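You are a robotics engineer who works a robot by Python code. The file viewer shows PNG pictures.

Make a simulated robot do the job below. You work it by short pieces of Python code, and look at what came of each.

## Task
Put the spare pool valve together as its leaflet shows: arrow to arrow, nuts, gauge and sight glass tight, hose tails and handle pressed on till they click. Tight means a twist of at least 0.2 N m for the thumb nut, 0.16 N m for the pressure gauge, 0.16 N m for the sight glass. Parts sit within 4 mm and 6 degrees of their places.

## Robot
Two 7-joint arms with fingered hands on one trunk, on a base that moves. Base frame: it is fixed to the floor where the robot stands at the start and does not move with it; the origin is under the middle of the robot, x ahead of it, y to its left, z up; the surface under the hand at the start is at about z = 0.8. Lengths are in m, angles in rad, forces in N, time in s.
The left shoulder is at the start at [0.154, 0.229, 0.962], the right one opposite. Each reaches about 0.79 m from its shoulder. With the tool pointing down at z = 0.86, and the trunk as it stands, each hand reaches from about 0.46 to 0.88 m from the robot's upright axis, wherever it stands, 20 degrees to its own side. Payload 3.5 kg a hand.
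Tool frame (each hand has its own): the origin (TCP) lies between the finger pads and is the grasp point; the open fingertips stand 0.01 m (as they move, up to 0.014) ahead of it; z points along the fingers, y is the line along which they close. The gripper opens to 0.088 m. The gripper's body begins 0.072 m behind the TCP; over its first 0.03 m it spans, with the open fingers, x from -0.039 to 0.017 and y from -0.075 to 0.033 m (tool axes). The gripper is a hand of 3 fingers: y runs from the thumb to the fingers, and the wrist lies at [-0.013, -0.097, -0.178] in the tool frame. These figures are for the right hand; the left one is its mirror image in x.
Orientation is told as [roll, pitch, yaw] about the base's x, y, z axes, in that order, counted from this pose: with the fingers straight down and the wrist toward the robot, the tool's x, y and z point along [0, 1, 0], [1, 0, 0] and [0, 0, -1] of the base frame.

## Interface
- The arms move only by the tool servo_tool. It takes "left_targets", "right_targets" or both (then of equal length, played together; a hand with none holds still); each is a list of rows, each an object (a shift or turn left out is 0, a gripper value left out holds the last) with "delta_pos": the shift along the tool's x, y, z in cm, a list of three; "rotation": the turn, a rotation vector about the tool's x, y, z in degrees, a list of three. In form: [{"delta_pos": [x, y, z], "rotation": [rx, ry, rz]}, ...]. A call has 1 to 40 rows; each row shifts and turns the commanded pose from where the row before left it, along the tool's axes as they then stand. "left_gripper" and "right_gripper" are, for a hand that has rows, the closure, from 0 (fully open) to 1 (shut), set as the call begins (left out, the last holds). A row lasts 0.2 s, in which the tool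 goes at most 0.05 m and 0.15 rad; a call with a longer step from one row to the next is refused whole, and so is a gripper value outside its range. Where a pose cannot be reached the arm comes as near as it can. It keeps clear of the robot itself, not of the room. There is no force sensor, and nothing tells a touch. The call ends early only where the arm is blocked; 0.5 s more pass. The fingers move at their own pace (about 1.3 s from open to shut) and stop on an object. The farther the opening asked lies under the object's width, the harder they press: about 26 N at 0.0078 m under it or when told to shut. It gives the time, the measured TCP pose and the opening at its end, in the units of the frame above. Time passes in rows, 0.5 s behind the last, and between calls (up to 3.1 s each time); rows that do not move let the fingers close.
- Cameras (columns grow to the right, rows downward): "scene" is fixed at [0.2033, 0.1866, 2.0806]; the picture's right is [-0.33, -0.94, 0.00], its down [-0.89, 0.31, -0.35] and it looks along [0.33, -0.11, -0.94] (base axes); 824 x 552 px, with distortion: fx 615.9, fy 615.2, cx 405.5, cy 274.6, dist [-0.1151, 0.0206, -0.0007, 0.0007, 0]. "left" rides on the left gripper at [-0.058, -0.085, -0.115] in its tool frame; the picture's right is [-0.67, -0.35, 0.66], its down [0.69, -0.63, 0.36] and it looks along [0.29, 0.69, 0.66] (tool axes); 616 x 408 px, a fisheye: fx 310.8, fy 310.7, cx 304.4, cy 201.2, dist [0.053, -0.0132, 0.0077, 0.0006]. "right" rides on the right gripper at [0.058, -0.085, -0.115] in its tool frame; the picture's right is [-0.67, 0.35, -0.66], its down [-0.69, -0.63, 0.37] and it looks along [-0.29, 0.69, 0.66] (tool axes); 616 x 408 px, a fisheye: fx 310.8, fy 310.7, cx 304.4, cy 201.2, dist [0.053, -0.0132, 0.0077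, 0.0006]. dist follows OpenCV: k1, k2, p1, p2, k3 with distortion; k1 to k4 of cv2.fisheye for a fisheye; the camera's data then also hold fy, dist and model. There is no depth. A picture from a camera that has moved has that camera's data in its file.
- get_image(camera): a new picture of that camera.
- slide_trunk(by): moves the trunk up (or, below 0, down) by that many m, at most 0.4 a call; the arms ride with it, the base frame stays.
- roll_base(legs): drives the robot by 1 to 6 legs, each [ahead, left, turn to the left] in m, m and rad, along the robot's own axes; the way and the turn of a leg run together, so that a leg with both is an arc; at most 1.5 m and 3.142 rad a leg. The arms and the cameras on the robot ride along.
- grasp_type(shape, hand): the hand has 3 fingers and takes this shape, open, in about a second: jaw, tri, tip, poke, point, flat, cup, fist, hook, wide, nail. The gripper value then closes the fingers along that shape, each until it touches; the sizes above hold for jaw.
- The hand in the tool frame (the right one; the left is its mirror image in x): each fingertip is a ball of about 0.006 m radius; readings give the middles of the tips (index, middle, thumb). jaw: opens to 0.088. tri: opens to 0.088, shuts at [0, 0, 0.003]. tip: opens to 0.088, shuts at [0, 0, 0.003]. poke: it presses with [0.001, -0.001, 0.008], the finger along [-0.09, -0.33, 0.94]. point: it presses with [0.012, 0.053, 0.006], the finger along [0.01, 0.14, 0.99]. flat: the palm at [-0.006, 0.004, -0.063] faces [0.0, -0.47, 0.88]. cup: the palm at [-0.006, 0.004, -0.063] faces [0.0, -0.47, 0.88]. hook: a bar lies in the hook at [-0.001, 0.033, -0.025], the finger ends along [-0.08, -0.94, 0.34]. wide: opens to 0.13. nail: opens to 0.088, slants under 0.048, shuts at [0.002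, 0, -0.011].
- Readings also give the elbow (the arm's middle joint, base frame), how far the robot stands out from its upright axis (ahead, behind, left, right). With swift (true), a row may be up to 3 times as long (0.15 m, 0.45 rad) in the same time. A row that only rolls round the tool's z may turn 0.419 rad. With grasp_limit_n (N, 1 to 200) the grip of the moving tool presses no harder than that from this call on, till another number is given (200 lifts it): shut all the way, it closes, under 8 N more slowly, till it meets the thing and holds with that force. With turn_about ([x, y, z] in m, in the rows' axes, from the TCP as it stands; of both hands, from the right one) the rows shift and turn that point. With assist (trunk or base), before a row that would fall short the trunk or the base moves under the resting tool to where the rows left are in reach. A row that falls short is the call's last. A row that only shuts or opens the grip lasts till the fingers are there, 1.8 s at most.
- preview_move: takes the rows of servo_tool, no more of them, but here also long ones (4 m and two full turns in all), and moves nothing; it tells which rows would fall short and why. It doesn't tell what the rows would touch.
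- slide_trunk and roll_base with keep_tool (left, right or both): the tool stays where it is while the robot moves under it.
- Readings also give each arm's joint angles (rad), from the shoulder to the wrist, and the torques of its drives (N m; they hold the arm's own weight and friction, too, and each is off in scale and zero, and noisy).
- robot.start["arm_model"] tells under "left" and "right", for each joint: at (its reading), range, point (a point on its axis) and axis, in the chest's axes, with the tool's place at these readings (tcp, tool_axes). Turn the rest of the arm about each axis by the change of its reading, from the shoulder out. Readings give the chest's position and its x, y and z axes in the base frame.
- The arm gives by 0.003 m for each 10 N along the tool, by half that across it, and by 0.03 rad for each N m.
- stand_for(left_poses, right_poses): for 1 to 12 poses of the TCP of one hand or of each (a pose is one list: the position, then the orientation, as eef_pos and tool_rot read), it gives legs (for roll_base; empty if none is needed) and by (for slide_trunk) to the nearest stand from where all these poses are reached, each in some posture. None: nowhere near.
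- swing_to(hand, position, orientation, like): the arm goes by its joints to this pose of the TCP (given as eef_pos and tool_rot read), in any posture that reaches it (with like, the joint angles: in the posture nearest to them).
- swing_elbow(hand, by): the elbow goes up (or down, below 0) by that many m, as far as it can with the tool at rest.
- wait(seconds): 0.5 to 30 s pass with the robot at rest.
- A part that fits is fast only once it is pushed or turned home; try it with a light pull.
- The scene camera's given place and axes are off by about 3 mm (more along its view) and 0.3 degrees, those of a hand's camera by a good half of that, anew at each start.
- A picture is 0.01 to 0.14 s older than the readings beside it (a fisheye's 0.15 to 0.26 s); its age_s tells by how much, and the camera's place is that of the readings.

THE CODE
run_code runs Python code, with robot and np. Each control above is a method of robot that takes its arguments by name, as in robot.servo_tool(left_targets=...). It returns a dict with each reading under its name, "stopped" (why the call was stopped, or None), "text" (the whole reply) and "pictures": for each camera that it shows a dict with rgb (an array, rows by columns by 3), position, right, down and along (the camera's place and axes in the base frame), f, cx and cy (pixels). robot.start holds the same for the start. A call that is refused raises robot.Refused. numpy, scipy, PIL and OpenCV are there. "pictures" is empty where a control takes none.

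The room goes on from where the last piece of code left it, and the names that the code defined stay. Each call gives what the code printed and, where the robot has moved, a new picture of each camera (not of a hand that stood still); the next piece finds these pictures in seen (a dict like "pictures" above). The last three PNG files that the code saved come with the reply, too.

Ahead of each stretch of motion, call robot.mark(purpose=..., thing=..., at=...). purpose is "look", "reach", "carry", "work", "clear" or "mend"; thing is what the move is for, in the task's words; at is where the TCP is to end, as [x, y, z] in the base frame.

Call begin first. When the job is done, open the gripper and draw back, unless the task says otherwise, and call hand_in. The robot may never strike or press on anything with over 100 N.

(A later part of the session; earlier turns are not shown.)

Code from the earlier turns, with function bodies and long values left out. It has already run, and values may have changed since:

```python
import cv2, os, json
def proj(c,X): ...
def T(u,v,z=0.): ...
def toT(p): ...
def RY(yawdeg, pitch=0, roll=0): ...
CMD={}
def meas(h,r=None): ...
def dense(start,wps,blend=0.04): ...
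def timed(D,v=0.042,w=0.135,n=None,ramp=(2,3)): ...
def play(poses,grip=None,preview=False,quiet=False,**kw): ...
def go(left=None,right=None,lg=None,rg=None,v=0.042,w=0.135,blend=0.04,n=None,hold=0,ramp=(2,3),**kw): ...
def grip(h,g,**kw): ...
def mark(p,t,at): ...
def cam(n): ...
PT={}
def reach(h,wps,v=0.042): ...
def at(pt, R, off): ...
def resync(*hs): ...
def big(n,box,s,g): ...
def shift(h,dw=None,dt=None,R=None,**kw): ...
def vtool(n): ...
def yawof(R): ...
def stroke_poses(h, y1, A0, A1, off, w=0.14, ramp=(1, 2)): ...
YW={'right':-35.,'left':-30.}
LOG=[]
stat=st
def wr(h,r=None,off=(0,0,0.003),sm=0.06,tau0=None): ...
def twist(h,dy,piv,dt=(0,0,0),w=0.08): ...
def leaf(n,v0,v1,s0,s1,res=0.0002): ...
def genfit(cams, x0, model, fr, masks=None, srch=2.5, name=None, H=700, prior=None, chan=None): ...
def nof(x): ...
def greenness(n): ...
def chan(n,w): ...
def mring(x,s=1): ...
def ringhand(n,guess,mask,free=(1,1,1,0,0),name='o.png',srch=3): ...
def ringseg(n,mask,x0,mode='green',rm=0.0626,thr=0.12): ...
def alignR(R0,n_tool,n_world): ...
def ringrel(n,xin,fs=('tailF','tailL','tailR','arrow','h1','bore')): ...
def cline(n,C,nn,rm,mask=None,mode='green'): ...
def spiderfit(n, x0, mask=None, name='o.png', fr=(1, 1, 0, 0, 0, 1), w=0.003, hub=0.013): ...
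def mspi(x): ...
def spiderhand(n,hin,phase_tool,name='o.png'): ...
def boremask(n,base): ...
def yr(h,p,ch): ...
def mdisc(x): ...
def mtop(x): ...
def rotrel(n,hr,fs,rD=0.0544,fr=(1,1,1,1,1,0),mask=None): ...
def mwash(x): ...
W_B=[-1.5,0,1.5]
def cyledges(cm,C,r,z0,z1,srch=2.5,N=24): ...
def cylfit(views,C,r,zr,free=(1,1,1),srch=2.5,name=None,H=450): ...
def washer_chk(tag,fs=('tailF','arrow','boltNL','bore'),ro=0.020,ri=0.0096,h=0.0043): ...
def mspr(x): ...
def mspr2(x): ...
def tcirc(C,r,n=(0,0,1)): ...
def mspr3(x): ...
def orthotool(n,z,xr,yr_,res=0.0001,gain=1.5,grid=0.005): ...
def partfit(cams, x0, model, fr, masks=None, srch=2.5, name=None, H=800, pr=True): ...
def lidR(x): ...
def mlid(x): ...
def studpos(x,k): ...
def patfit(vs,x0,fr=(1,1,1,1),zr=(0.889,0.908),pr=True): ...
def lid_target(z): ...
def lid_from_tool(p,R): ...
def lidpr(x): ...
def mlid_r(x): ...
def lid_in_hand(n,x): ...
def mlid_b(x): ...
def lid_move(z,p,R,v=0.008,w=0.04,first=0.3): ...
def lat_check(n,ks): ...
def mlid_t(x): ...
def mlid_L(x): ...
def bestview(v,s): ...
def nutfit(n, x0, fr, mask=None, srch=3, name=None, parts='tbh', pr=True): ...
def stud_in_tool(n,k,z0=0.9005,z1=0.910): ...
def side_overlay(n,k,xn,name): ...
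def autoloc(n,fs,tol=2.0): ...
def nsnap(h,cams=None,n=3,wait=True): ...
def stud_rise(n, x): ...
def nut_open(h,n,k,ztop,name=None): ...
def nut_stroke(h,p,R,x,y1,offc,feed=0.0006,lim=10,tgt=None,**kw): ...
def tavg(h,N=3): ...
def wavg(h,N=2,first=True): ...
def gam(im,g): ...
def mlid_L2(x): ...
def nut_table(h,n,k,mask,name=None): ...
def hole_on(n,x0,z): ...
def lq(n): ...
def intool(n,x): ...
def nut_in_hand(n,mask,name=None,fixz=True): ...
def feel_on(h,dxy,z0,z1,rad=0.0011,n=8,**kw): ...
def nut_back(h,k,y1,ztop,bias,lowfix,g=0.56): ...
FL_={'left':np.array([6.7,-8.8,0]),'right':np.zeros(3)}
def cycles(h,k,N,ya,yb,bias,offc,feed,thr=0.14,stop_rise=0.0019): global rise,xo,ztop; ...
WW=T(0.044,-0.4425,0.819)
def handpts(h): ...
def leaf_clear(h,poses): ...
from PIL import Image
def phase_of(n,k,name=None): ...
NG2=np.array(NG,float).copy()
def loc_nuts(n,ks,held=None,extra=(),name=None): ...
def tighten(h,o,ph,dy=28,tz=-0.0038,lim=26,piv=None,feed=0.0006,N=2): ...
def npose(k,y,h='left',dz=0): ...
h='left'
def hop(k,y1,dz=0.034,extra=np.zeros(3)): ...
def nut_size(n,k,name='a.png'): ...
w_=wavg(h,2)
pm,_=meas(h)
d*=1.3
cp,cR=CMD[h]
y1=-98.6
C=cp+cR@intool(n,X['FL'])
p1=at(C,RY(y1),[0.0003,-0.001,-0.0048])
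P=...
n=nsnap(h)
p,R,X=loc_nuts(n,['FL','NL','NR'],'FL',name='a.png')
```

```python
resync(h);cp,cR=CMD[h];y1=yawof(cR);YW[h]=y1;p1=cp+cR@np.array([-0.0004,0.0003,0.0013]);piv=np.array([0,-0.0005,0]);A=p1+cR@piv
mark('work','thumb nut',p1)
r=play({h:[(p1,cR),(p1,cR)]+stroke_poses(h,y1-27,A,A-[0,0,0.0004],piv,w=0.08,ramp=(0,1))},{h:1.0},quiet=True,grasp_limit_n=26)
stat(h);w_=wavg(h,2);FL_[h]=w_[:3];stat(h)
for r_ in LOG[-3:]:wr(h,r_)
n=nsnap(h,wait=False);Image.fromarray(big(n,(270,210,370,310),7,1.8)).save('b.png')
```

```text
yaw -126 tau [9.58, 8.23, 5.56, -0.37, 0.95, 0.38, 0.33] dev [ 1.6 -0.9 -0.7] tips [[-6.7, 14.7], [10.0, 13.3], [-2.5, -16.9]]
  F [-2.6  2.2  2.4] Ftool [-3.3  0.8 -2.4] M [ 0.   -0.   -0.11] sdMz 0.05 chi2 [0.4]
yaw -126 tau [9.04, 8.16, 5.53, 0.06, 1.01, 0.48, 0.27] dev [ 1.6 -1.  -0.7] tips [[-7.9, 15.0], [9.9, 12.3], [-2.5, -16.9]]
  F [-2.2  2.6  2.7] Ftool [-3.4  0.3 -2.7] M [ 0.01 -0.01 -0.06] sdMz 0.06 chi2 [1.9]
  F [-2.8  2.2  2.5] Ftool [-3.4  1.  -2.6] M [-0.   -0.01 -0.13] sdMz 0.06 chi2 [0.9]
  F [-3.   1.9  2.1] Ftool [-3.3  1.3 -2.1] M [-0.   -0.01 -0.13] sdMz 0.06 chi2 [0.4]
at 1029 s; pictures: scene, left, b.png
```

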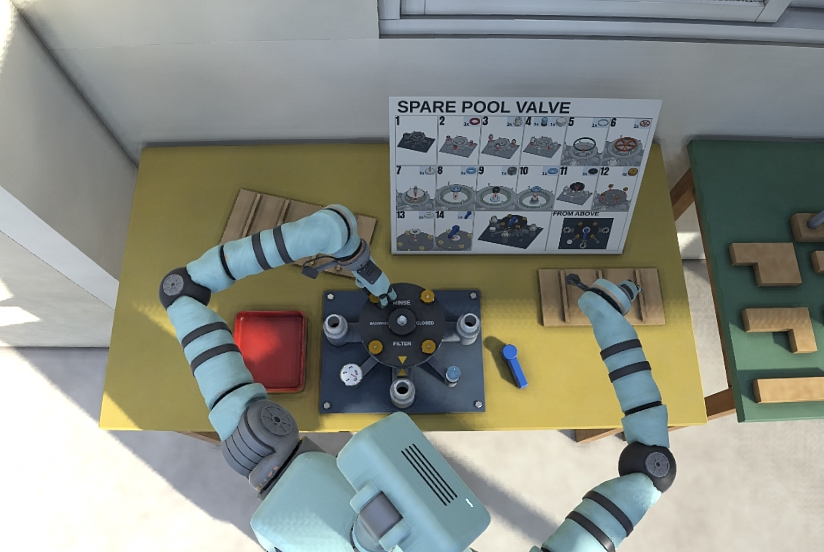

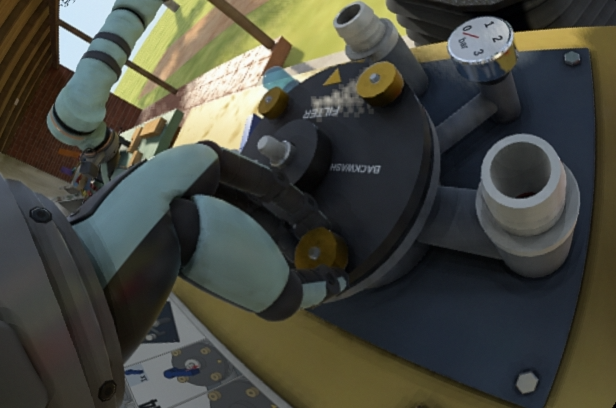

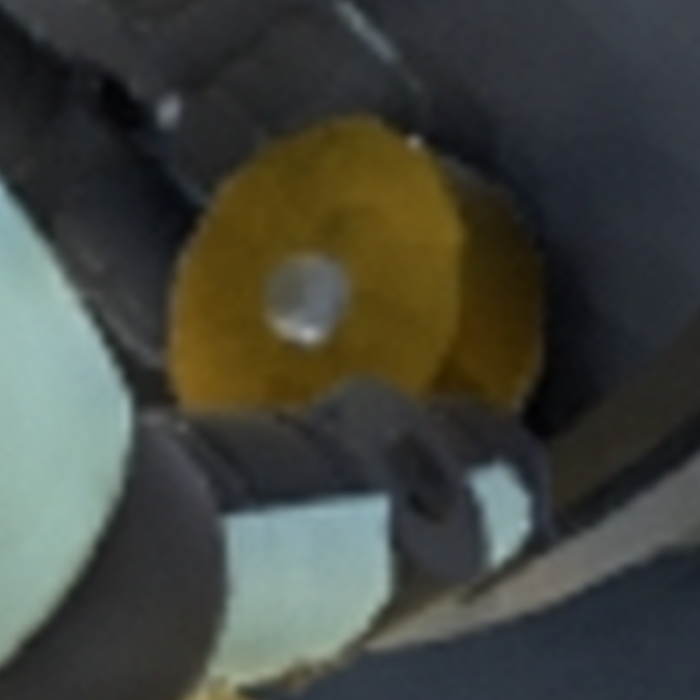

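```python
mm=np.ones((408,616),np.uint8);mm[266:,:]=0
x=nutfit(n,np.r_[PT['nFL'],0,0,NG2,0],[1,1,0,0,0,0,0,0,1],mm,6,pr=False,parts='t');x=nutfit(n,x,[1,1,1,0,0,0,0,0,1],mm,2,'a.png',parts='t')
```

```text
nut top T [0.0487 0.0494 0.9117] tool [-0.002  -0.0001 -0.0069] n tool [ 0.001  0.006 -1.   ] [13.1  3.1  9.4] phase 2.0 (from tool y -3.9) contrast 65 med 0.34 118
at 1029 s; pictures: a.png
```

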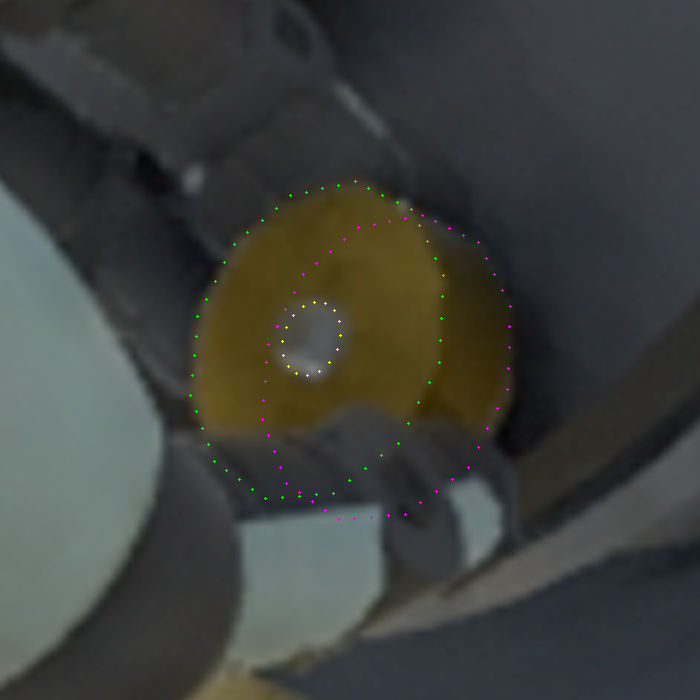

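```python
reach('left',[(CMD['left'][0],RY(-155))])
r=twist(h,15,(-0.001,-0.0005,0),dt=(0.0003,0,-0.0003))
w_=wavg(h,2);FL_[h]=w_[:3];stat(h)
for r_ in LOG[-3:]:wr(h,r_)
n=nsnap(h,wait=False)
x=nutfit(n,np.r_[PT['nFL'],0,0,NG2,0],[1,1,0,0,0,0,0,0,1],mm,6,pr=False,parts='t');x=nutfit(n,x,[1,1,1,0,0,0,0,0,1],mm,2,'a.png',parts='t')
```

```text
every row is in reach
yaw -141 tau [12.57, 7.88, 8.0, -2.98, -0.51, 1.75, 0.08] dev [-2.   4.1 -0.6] tips [[-2.1, 13.1], [8.7, 14.4], [-1.1, -16.2]]
  F [  3.7 -10.8   1.3] Ftool [11.4  0.3 -1.2] M [ 0.   -0.    0.17] sdMz 0.05 chi2 [0.5]
yaw -141 tau [12.08, 6.93, 6.97, -3.01, -0.64, 1.55, 0.02] dev [-1.6  3.6 -0.8] tips [[-3.7, 12.6], [8.7, 14.4], [-1.1, -16.2]]
  F [  4.  -11.    3.1] Ftool [11.7  0.1 -3.1] M [-0.01 -0.01  0.24] sdMz 0.05 chi2 [1.4]
  F [  3.6 -10.3   0.5] Ftool [10.9  0.2 -0.6] M [ 0.01 -0.    0.09] sdMz 0.05 chi2 [3.]
  F [  3.4 -11.2   0.2] Ftool [11.7  0.7 -0.2] M [ 0.01 -0.    0.17] sdMz 0.05 chi2 [0.8]
nut top T [0.0485 0.0472 0.9093] tool [ 0.0037 -0.0001 -0.0056] n tool [-0.004  0.003 -1.   ] [13.1  3.1  9.4] phase 0.5 (from tool y 10.0) contrast 65 med 0.2 94
at 1031 s; pictures: scene, left, a.png
```

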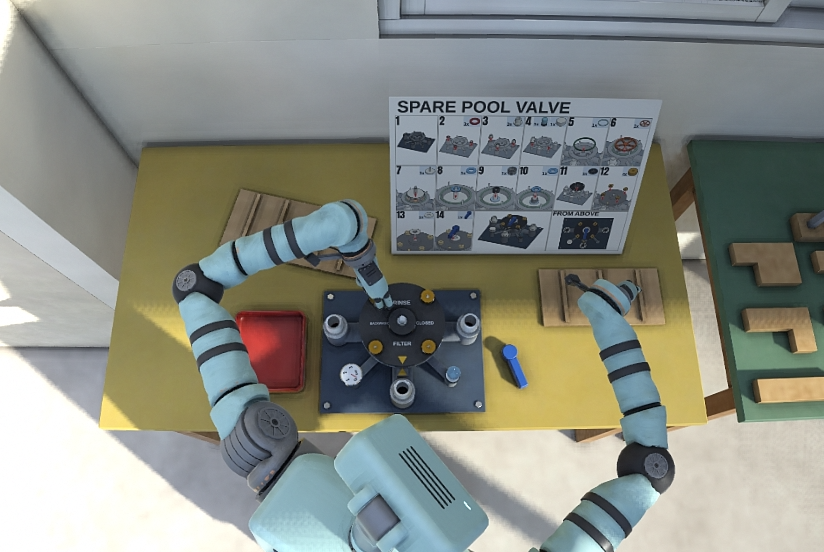

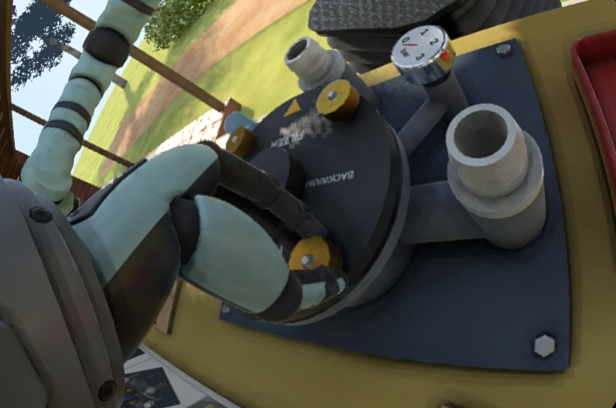

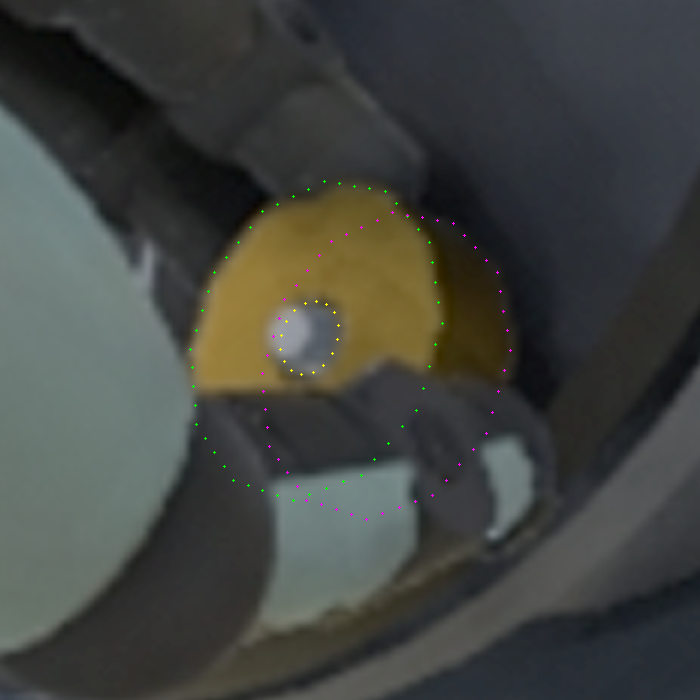

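```python
cp,cR=CMD[h];y1=-100.3;YW[h]=yawof(cR)
C=cp+cR@np.array([0.0037-0.0037,0,-0.0056])   # nut in the unloaded command frame
p1=at(PT['nFL'],RY(y1),[0.0005,-0.001,-0.0042])+np.array([0.0006,0.0002,0.0012])
print(toT(cp),toT(p1))
P=[(cp,cR),(cp,cR)]+timed(dense((cp,cR),[(p1,RY(y1))],0.01),0.004,0.14,None,(1,2))
mark('mend','thumb nut',p1);r=play({h:P},{h:0.54});YW[h]=y1;FL_[h]=np.zeros(3)
n=nsnap(h);p,R,X=loc_nuts(n,['FL','NL','NR'],'FL',name='a.png')
```

```text
[0.0473 0.0481 0.9086] [0.047  0.0484 0.9097]
t 1034.0 stopped None
left p [0.589  0.1128 0.9086] T [0.0471 0.0495] rpyT [   0.2    0.1 -100.2] dev mm [ 0.5  1.  -1.1] deg [ 0.02 -0.21  0.05] w 0.0396
   q [ 0.833  1.576 -0.48   2.128  2.229 -1.192 -0.12 ] elb [0.6488, 0.4794, 1.0782] tau [7.82, 8.73, 4.82, -1.91, 0.22, 0.42, 0.2]
L283 corr [-0.7 -2.2 -1.8] [ 0.05  0.04 -0.01] {'nFL': 0.1, 'nNL': 0.2, 'nNR': 0.2}
  tool [0.5884 0.1119 0.9075] [0.0468 0.0485]
L283 corr [-0.7 -2.2 -2.1] [ 0.   -0.01 -0.08] {'nFL': 0.1, 'nNL': 0.2, 'nNR': 0.1}
  tool [0.5886 0.1121 0.9076] [0.047  0.0487]
nut top T [0.0471 0.0489 0.9127] tool [ 0.0001 -0.0002 -0.0051] n tool [ 0.002  0.001 -1.   ] [13.1  3.1  9.4] phase 2.0 (from tool y 1.1) contrast 78 med 0.28 172
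nut top T [-0.0565  0.0493  0.9127] tool [-0.1019  0.0182 -0.0052] n tool [ 0.002  0.001 -1.   ] [13.1  3.1  9.4] phase 8.0 (from tool y 7.1) contrast 97 med 0.25 179
nut top T [-0.057  -0.0545  0.9127] tool [-0.0836  0.1204 -0.0051] n tool [ 0.002  0.001 -1.   ] [13.1  3.1  9.4] phase 22.5 (from tool y -8.4) contrast 54 med 0.24 157
at 1034 s; pictures: scene, left, a.png
```

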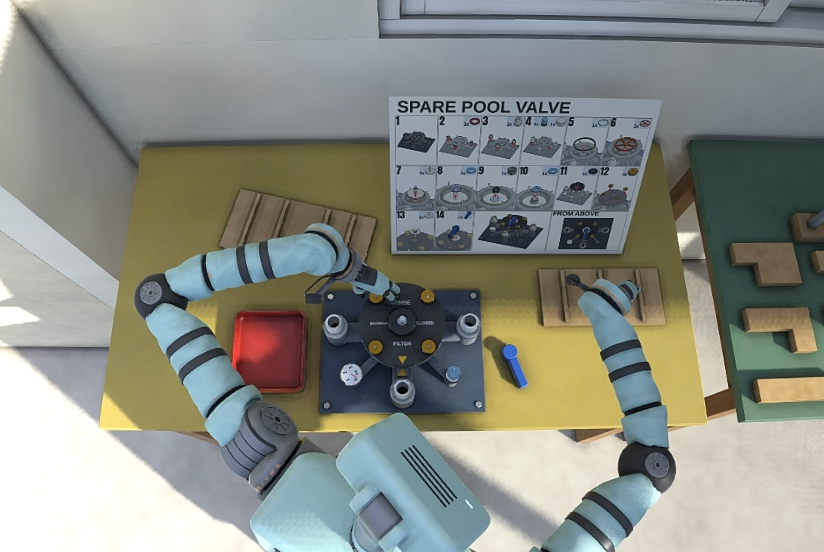

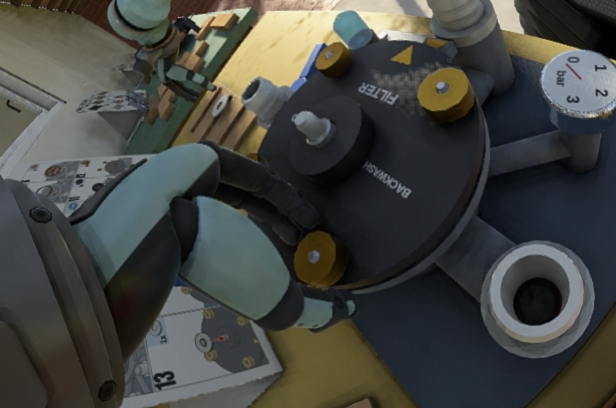

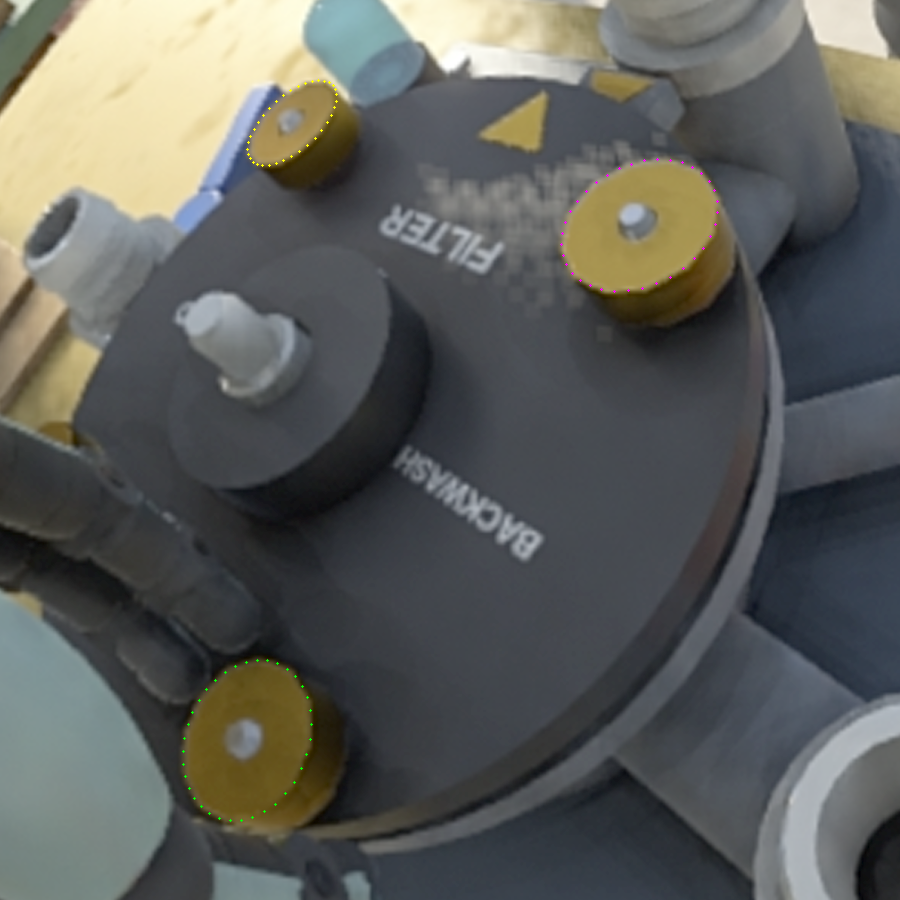

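```python
resync(h);cp,cR=CMD[h];y1=yawof(cR);YW[h]=y1;p1=cp+cR@np.array([-0.0002,0.0006,-0.0008]);piv=np.array([0,-0.001,0]);A=p1+cR@piv
mark('work','thumb nut',p1)
r=play({h:[(p1,cR),(p1,cR)]+stroke_poses(h,y1-17,A,A-[0,0,0.0002],piv,w=0.08,ramp=(0,1))},{h:1.0},quiet=True,grasp_limit_n=26)
stat(h);w_=wavg(h,1);stat(h)
if w_[5]>-0.3:
    r=twist(h,8,piv);w_=wavg(h,2);stat(h)
    for r_ in LOG[-3:]:wr(h,r_)
FL_[h]=w_[:3]
n=nsnap(h,wait=False);Image.fromarray(big(n,(270,210,370,310),7,1.8)).save('b.png')
```

```text
yaw -117 tau [8.35, 8.85, 5.7, -1.25, 0.18, 0.48, 0.13] dev [-0.7  0.2  2.4] tips [[-5.6, 14.0], [9.9, 12.8], [-2.8, -16.2]]
  F [ 0.2 -0.7  1.2] Ftool [ 0.6  0.3 -1.2] M [-0.   -0.   -0.12] sdMz 0.05 chi2 [0.9]
yaw -117 tau [8.9, 8.85, 5.8, -1.29, 0.31, 0.62, 0.14] dev [-0.5  0.3  2.2] tips [[-8.2, 12.3], [9.0, 13.1], [-2.8, -16.2]]
yaw -125 tau [8.81, 8.19, 4.58, -1.56, 0.07, 0.2, 0.03] dev [-1.1  0.5  2.4] tips [[-6.9, 13.7], [9.0, 13.1], [-5.1, -16.3]]
  F [ 2.6 -1.8 -1.4] Ftool [ 3.  -1.1  1.4] M [-0.    0.   -0.13] sdMz 0.05 chi2 [0.2]
yaw -125 tau [8.3, 9.51, 4.99, -2.05, -0.5, 0.28, 0.02] dev [-1.2  1.5  2.1] tips [[-1.6, 12.8], [10.0, 13.1], [-3.1, -16.7]]
  F [ 0.7 -0.7 -1.4] Ftool [ 1.  -0.1  1.4] M [ 0.01  0.01 -0.22] sdMz 0.06 chi2 [2.6]
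  F [ 4.  -2.7 -1.2] Ftool [ 4.6 -1.6  1.2] M [-0.   -0.   -0.07] sdMz 0.06 chi2 [0.9]
  F [ 3.1 -1.8 -1.6] Ftool [ 3.3 -1.5  1.6] M [-0.01 -0.01 -0.09] sdMz 0.06 chi2 [3.8]
at 1039 s; pictures: scene, left, b.png
```

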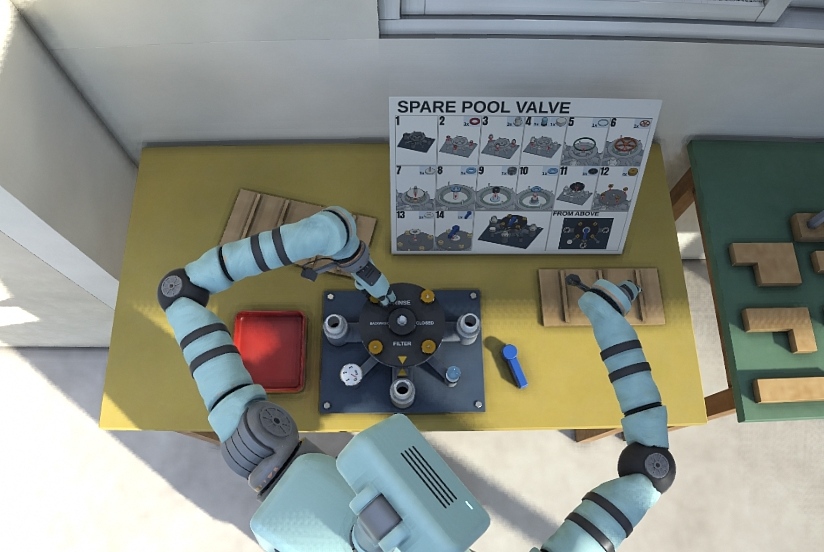

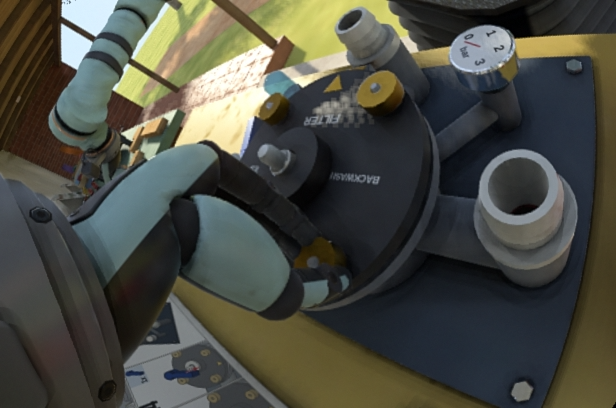

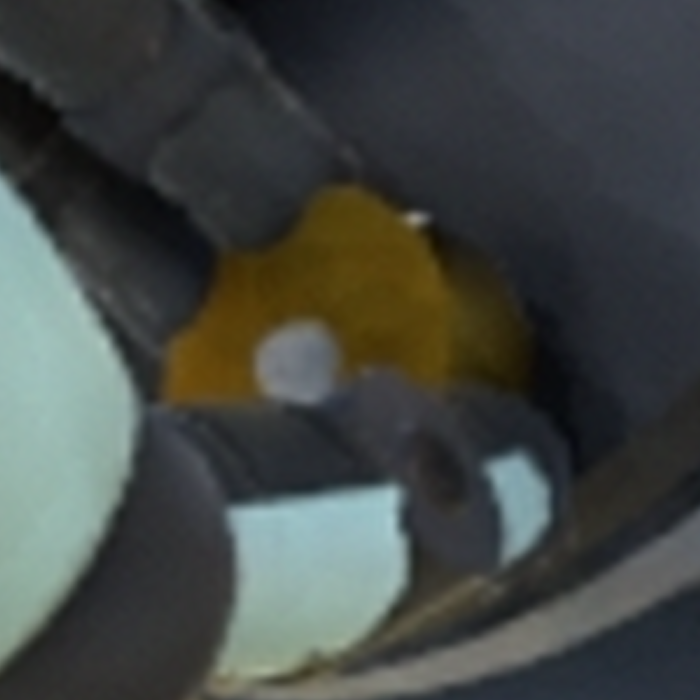

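```python
r=twist(h,14,(0,-0.0005,0),dt=(0,0,0.0008));w_=wavg(h,2);stat(h)
for r_ in LOG[-3:]:wr(h,r_)
FL_[h]=w_[:3]
n=nsnap(h,wait=False);Image.fromarray(big(n,(270,210,370,310),7,1.8)).save('b.png')
x=nutfit(n,np.r_[PT['nFL'],0,0,NG2,0],[1,1,0,0,0,0,0,0,1],mm,6,pr=False,parts='t');x=nutfit(n,x,[1,1,1,0,0,0,0,0,1],mm,2,'a.png',parts='t')
```

```text
yaw -139 tau [9.03, 7.12, 4.79, -0.97, -0.27, 0.41, -0.17] dev [-0.7  0.7  2.7] tips [[-1.6, 12.8], [9.5, 12.4], [-6.3, -15.9]]
  F [ 0.8 -4.2 -3.5] Ftool [4.2 0.9 3.5] M [-0.   -0.   -0.35] sdMz 0.05 chi2 [0.8]
yaw -139 tau [9.06, 7.3, 4.88, -1.14, -0.24, 0.41, -0.22] dev [-0.7  0.8  2.7] tips [[-4.5, 12.9], [9.5, 12.4], [-4.4, -16.1]]
  F [ 0.6 -4.3 -3.8] Ftool [4.2 1.1 3.8] M [-0.   -0.02 -0.32] sdMz 0.06 chi2 [1.7]
  F [ 0.9 -3.8 -3.3] Ftool [3.9 0.6 3.3] M [ 0.   -0.01 -0.35] sdMz 0.06 chi2 [1.5]
  F [ 0.9 -4.4 -3.3] Ftool [4.4 0.9 3.3] M [-0.01 -0.01 -0.37] sdMz 0.06 chi2 [1.3]
nut top T [0.0472 0.0479 0.909 ] tool [ 0.0019 -0.0016 -0.0029] n tool [-0.003  0.006 -1.   ] [13.1  3.1  9.4] phase 29.5 (from tool y 6.7) contrast 47 med 0.15 77
at 1041 s; pictures: scene, left, b.png, a.png
```

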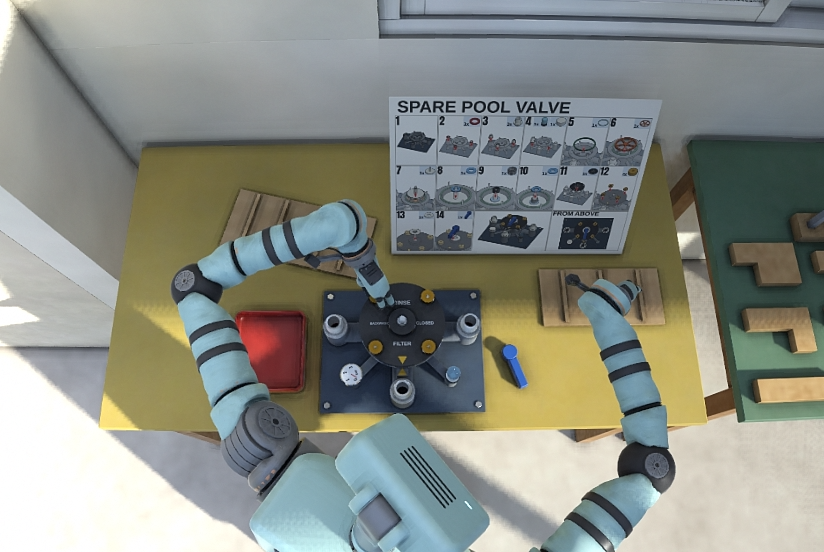

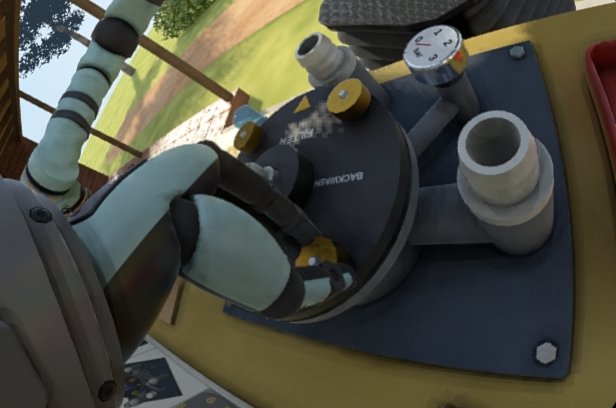

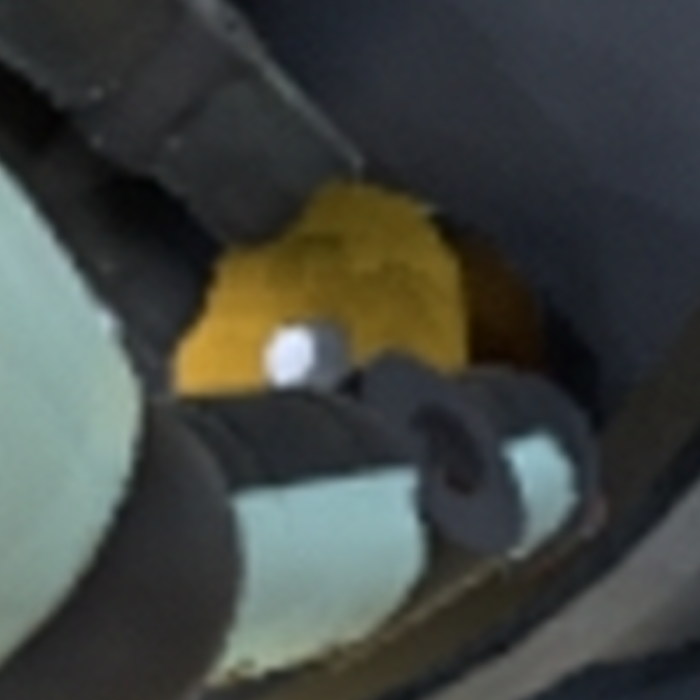

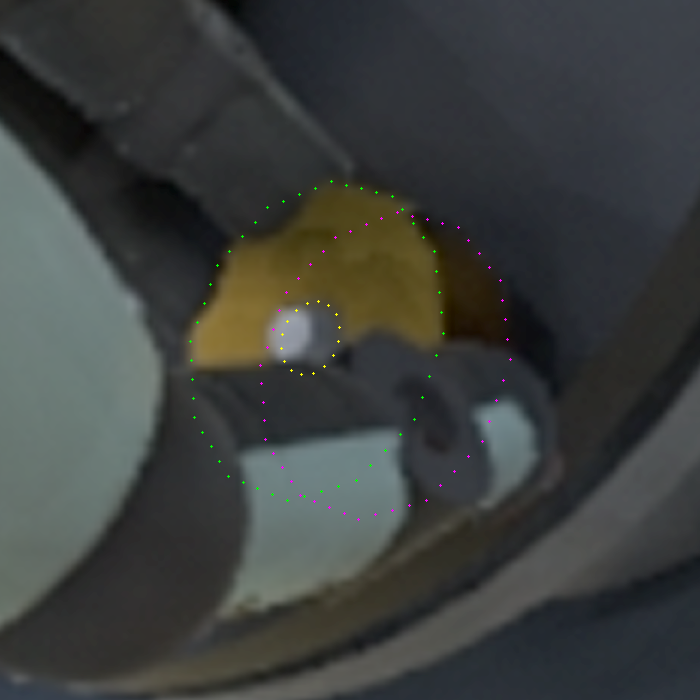

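```python
h='left';fix=-0.00033*FL_[h]*[1,1,0];resync(h);cp,cR=CMD[h]
pL=T(0.05,0.225,0.985);PL=[(cp+fix*0.7,cR),(cp+fix,cR)]
PL+=timed(dense(PL[-1],[(cp+fix+[0,0,0.04],RY(-130)),(pL,RY(-88))],0.02),0.035,0.12,None,(2,3))
r=play({h:PL},preview=True)
if 'every row' in r['text']:
    mark('clear','thumb nut',pL);r=play({h:PL},{h:0.5});YW[h]=-88;FL_[h]=np.zeros(3)
n=nsnap('right','RLS')
```

```text
12 rows: every row is in reach
left fingertips at the last pose, as now bent (base frame): [[0.642, 0.264, 0.982], [0.657, 0.261, 0.982], [0.651, 0.292, 0.983]]
t 1044.3 stopped None
left p [0.6513 0.2758 0.9864] T [0.0539 0.2239] rpyT [  0.1  -0.2 -88.7] dev mm [ 3.3 -2.3  1.4] deg [-0.24  0.01 -0.67] w 0.0442
   q [ 1.475  2.34  -1.3    2.131  2.848 -1.201 -0.695] elb [0.5258, 0.6003, 1.1953] tau [1.47, 3.99, 4.76, -3.18, 0.24, 0.37, 0.22]
at 1045 s; pictures: scene, left
```

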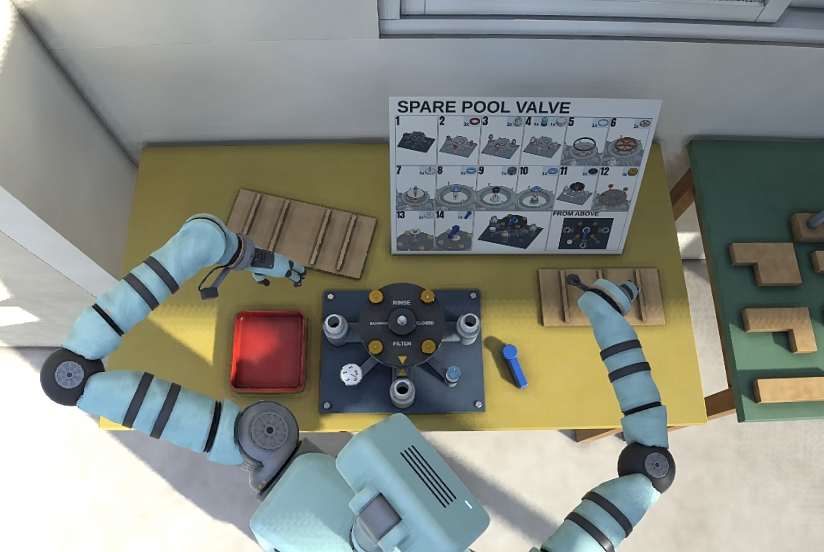

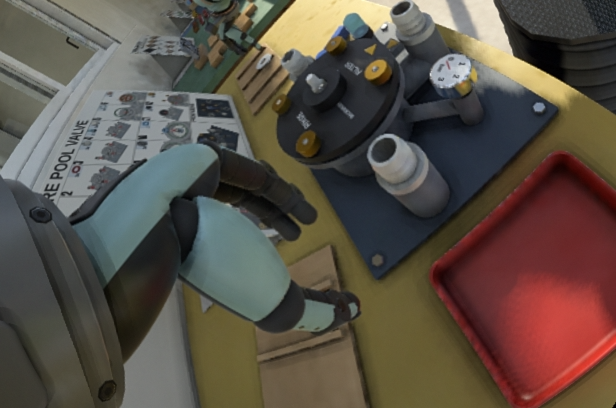

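```python
print(W_B)
Image.fromarray(big(n,(180,200,320,340),7,1.1)).save('a.png')
Image.fromarray(big(n,(20,0,280,130),5,1.5)).save('b.png')
print(proj(cam(n),WW))
```

```text
[-1.5, 0, 1.5]
[241.9652 274.0874]
at 1045 s; pictures: a.png, b.png
```

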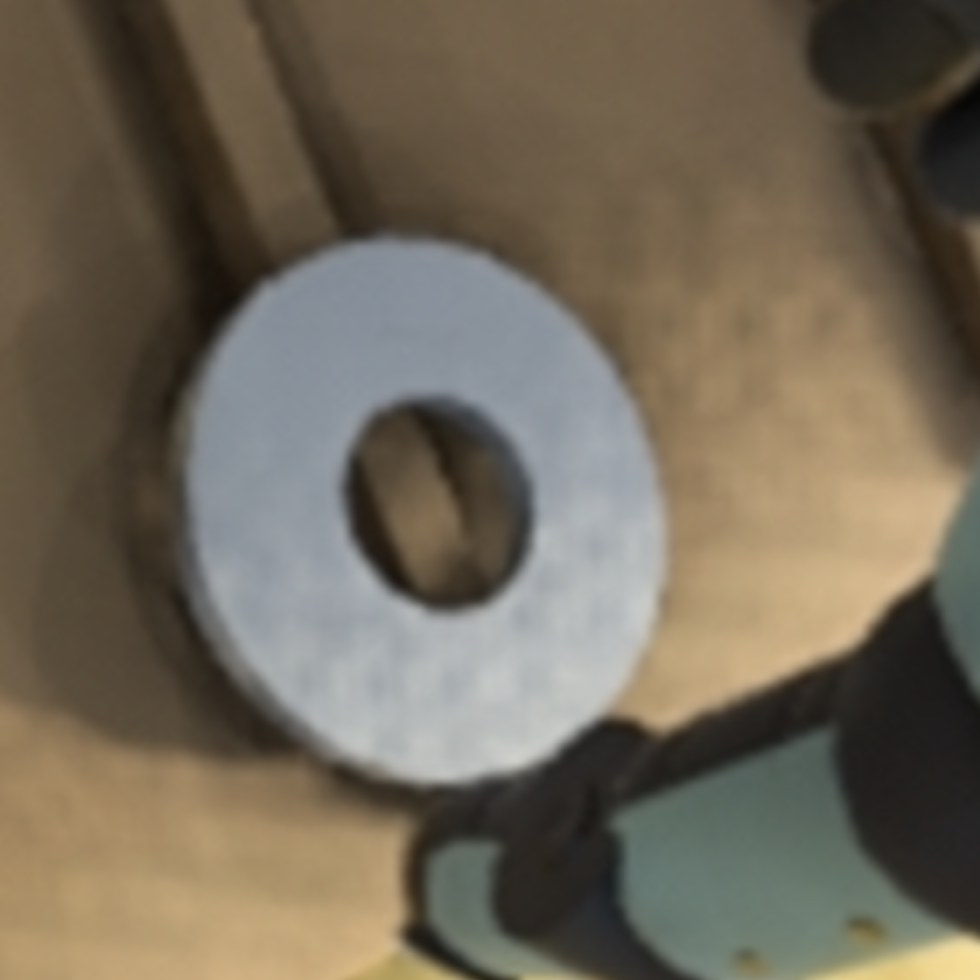

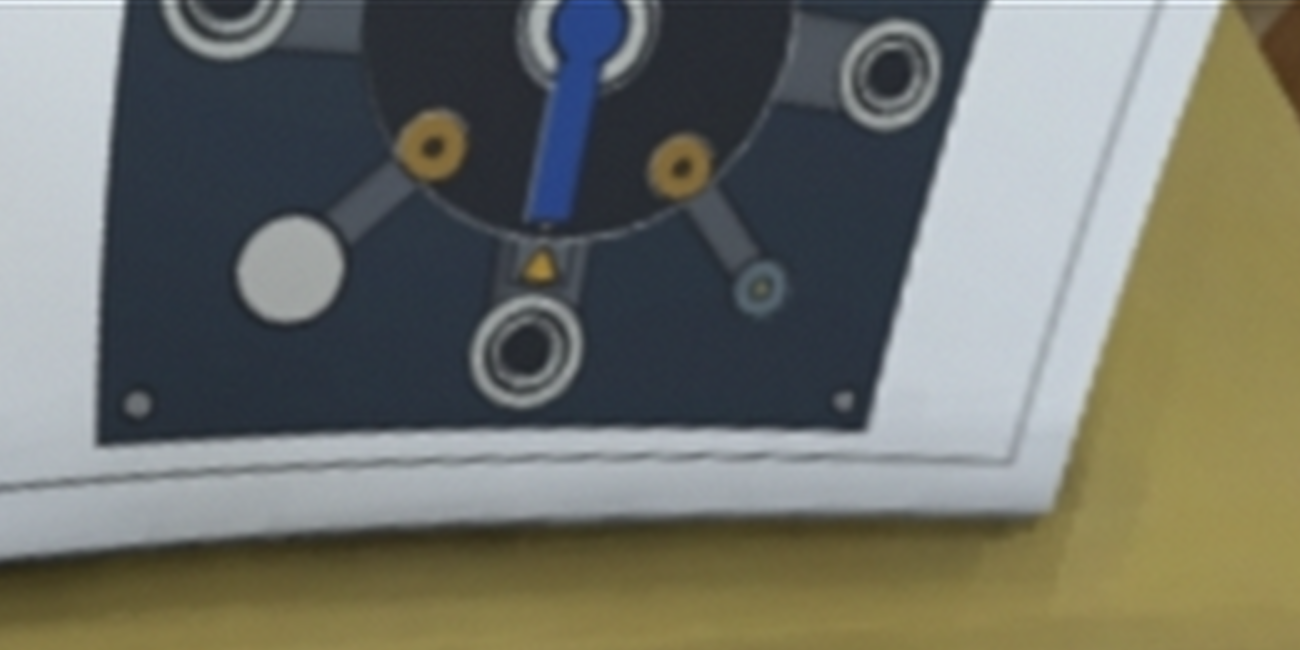

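```python
nW=n
mk=np.ones((408,616),np.uint8);cv2.fillPoly(mk,[np.array([(236,316),(250,310),(268,300),(290,295),(300,340),(236,345)])],0)
def wtop(x):
    ro,ri=x[5:7];return x[:3],nof(x),[(0,ro,-1,0,360),(0,ri,1,0,360)]
x0=np.r_[WW[:2],0.821,0,0,0.025,0.0097,0.003]
xw=genfit([cam(nW)],x0,wtop,[1,1,0,0,0,1,1,0],[mk],4)
xw=genfit([cam(nW)],xw,wtop,[1,1,0,1,1,1,1,0],[mk],2,'a.png')
print('in tool',intool(nW,xw),'tool',vtool(nW)[0],meas('right')[0])
for vs in (['S231'],['R231'],['L245'],['L250']):
    try:
        print(vs,end=' ');x_=genfit([cam(nW)]+[cam(v_) for v_ in vs],np.r_[xw[:3],0,0,xw[5:]],wtop,[1,1,1,0,0,1,1,0],[mk,None],2)
    except Exception as e:print(e)
```

```text
fit [ 0.4294 -0.3527  0.821 ] T [ 0.0451 -0.4426] [0. 0. 1.] [24.2  9.6  3. ] med 0.18 222
fit [ 0.4294 -0.3527  0.821 ] T [ 0.0451 -0.4426] [ 0.004 -0.006  1.   ] [24.2  9.6  3. ] med 0.13 222
in tool [0.0029 0.0009 0.043 ] tool [ 0.4264 -0.3525  0.864 ] [ 0.4281 -0.352   0.8646]
['S231'] fit [ 0.4296 -0.352   0.822 ] T [ 0.0451 -0.4419] [0. 0. 1.] [24.   9.5  3. ] med 0.28 461
['R231'] fit [ 0.4293 -0.3529  0.8207] T [ 0.0451 -0.4428] [0. 0. 1.] [24.2  9.6  3. ] med 0.19 411
['L245'] fit [ 0.429  -0.3536  0.8195] T [ 0.0451 -0.4435] [0. 0. 1.] [24.4  9.6  3. ] med 0.2 454
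['L250'] need at least one array to concatenate
at 1045 s; pictures: a.png
```

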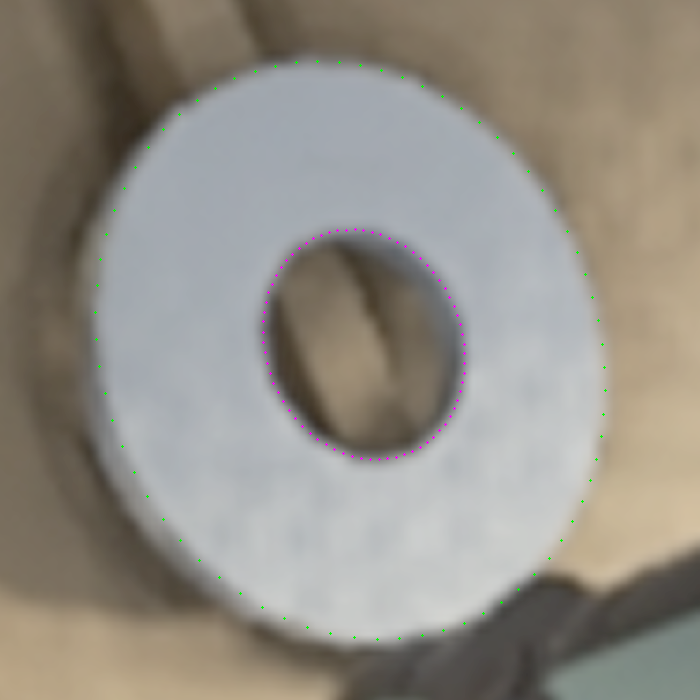

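```python
h='right';resync(h);cp,cR=CMD[h];o=intool(nW,xw);d=cR@np.array([o[0]+0.001,o[1],0]);d[2]=0;dz=o[2]+0.0003
mark('reach','white washer',cp+d-[0,0,dz])
r=go(right=[(cp+d-[0,0,0.02],cR),(cp+d-[0,0,dz],cR)],v=0.016,blend=0.008,ramp=(1,3));wr(h);stat(h)
n=nsnap(h);Image.fromarray(big(n,(220,180,380,340),6,1.1)).save('b.png')
print(proj(cam(n),xw[:3]))
```

```text
t 1046.4 stopped None
right p [ 0.431  -0.3508  0.8188] T [ 0.0461 -0.4403] rpyT [  0.   -0.1 -60.1] dev mm [-0.2  1.5 -2.2] deg [-0.06 -0.03  0.08] w 0.0654
   q [ 1.569  0.66  -1.271  1.115  1.295 -1.531  1.829] elb [0.1194, -0.1943, 1.0364] tau [17.66, 5.51, 7.91, 0.49, -0.43, -0.06, -0.04]
  F [-0.1 -0.2 -0.2] Ftool [-0.1  0.2  0.2] M [-0.   -0.01  0.01] sdMz 0.06 chi2 [1.4]
yaw -60 tau [17.66, 5.51, 7.91, 0.49, -0.43, -0.06, -0.04] dev [-0.2  1.5 -2.2] tips [[5.0, 36.7], [-8.9, 38.1], [-0.2, -38.4]]
[294.2117 258.385 ]
at 1047 s; pictures: scene, right, b.png
```

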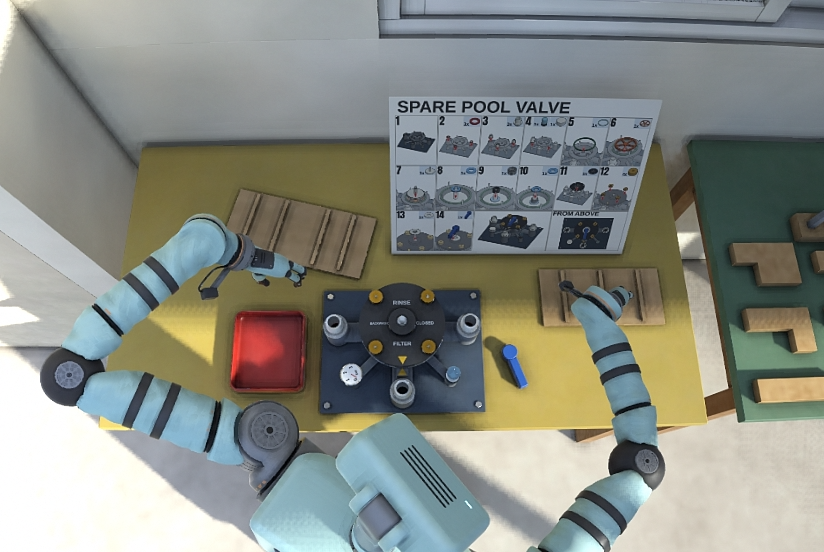

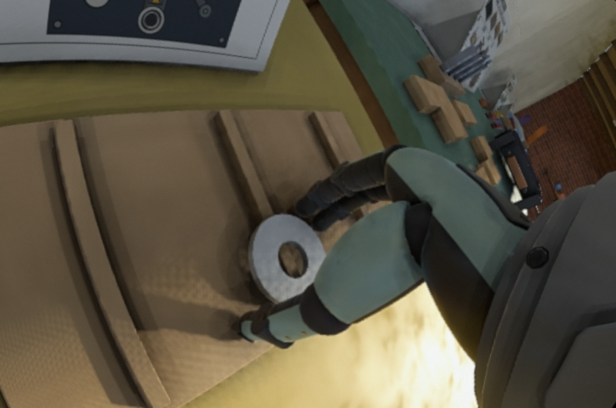

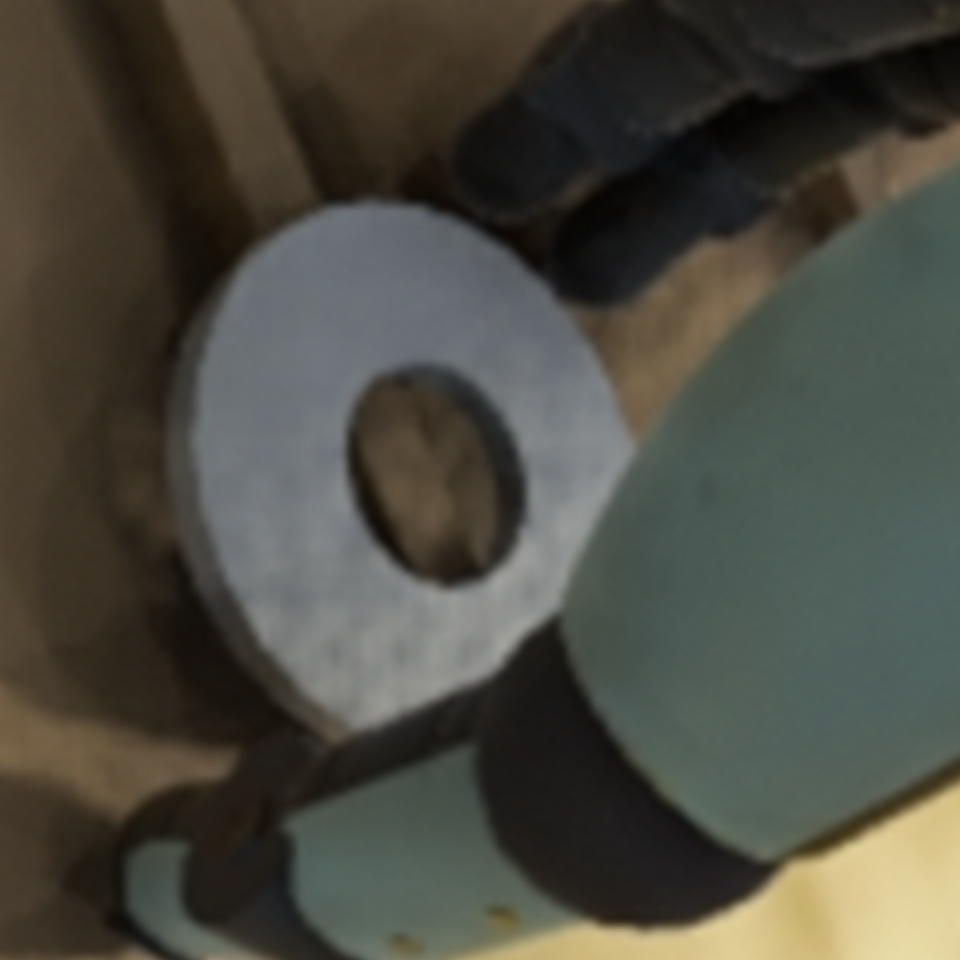

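```python
def pmask(polys,base=1):
    m=np.full((408,616),base,np.uint8)
    for P_ in polys:cv2.fillPoly(m,[np.array(P_,np.int32)],1-base)
    return m
mk2=pmask([[(272,301),(298,290),(311,278),(323,250),(360,210),(400,340),(236,345)],[(294,214),(294,195),(340,180),(340,235),(310,233),(306,219)]])
def wfull(x):
    ro,ri,hh=x[5:8];return x[:3],nof(x),[(0,ro,-1,0,360),(0,ri,1,0,360),(-hh,ro,-1,-55,55)]
x1=genfit([cam(n)],np.r_[xw[:3],0,0,0.0242,0.0096,0.0035],wtop,[1,1,0,0,0,0,0,0],[mk2],4)
x1=genfit([cam(n)],x1,wtop,[1,1,1,0,0,0,1,0],[mk2],2);print('tool',intool(n,x1))
x2=genfit([cam(n)],x1,wfull,[1,1,1,1,1,0,1,1],[mk2],2,'a.png');print('tool',intool(n,x2),vtool(n)[0])
x3=genfit([cam(n),cam(nW)],np.r_[x1[:3],0,0,x1[5:]],wtop,[1,1,1,0,0,1,1,0],[mk2,mk],2);print('tool',intool(n,x3))
```

```text
fit [ 0.4297 -0.352   0.821 ] T [ 0.0452 -0.4418] [0. 0. 1.] [24.2  9.6  3.5] med 0.19 187
fit [ 0.4297 -0.352   0.821 ] T [ 0.0452 -0.4418] [0. 0. 1.] [24.2  9.7  3.5] med 0.18 187
tool [-0.0001 -0.0001 -0.0027]
fit [ 0.4297 -0.352   0.821 ] T [ 0.0452 -0.4418] [0. 0. 1.] [24.2  9.7  4.1] med 0.16 218
tool [-0.0001 -0.     -0.0027] [ 0.4298 -0.352   0.8183]
fit [ 0.4287 -0.3544  0.8182] T [ 0.045  -0.4444] [0. 0. 1.] [24.7  9.8  3.5] med 0.19 409
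tool [-0.0015  0.0021  0.0001]
at 1047 s; pictures: a.png
```

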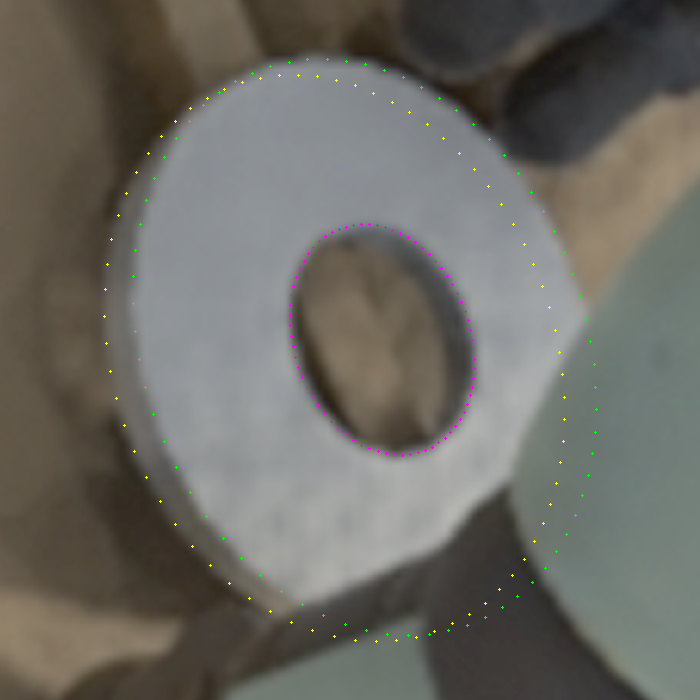

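```python
mark('reach','white washer',CMD[h][0]+[0,0,0.002])
r=shift(h,dt=(0.0009,0.0,-0.0021),ramp=(0,1),quiet=True)
n=nsnap(h);x1=genfit([cam(n)],x2,wtop,[1,1,1,0,0,0,0,0],[mk2],4);o=intool(n,x1);print('tool',o)
if abs(o[2]+0.0005)<0.0013 and abs(o[0]+0.001)<0.0015:
    r=grip(h,1.0,grasp_limit_n=4);wr(h)
    n=nsnap(h);Image.fromarray(big(n,(220,180,380,340),6,1.1)).save('b.png')
```

```text
fit [ 0.4312 -0.3525  0.8206] T [ 0.0468 -0.4418] [0. 0. 1.] [24.2  9.7  4.1] med 0.16 190
tool [-0.0016  0.0003 -0.0002]
t 1049.7 stopped None
right p [ 0.4333 -0.3504  0.8214] T [ 0.0481 -0.4391] rpyT [  0.    0.1 -60.1] dev mm [2.  0.9 0.7] deg [0.07 0.01 0.11] w 0.0404
   q [ 1.573  0.656 -1.269  1.112  1.299 -1.536  1.827] elb [0.1191, -0.1898, 1.0385] tau [17.76, 5.1, 7.92, 0.36, -0.41, -0.07, -0.02]
tips [[0.0054, 0.0236, 0.0024], [-0.0087, 0.0235, 0.003], [-0.0006, -0.0322, 0.0018]]
  F [-0.  -0.1 -0.2] Ftool [-0.   0.1  0.2] M [-0.01  0.   -0.02] sdMz 0.06 chi2 [0.4]
at 1050 s; pictures: scene, right, b.png
```

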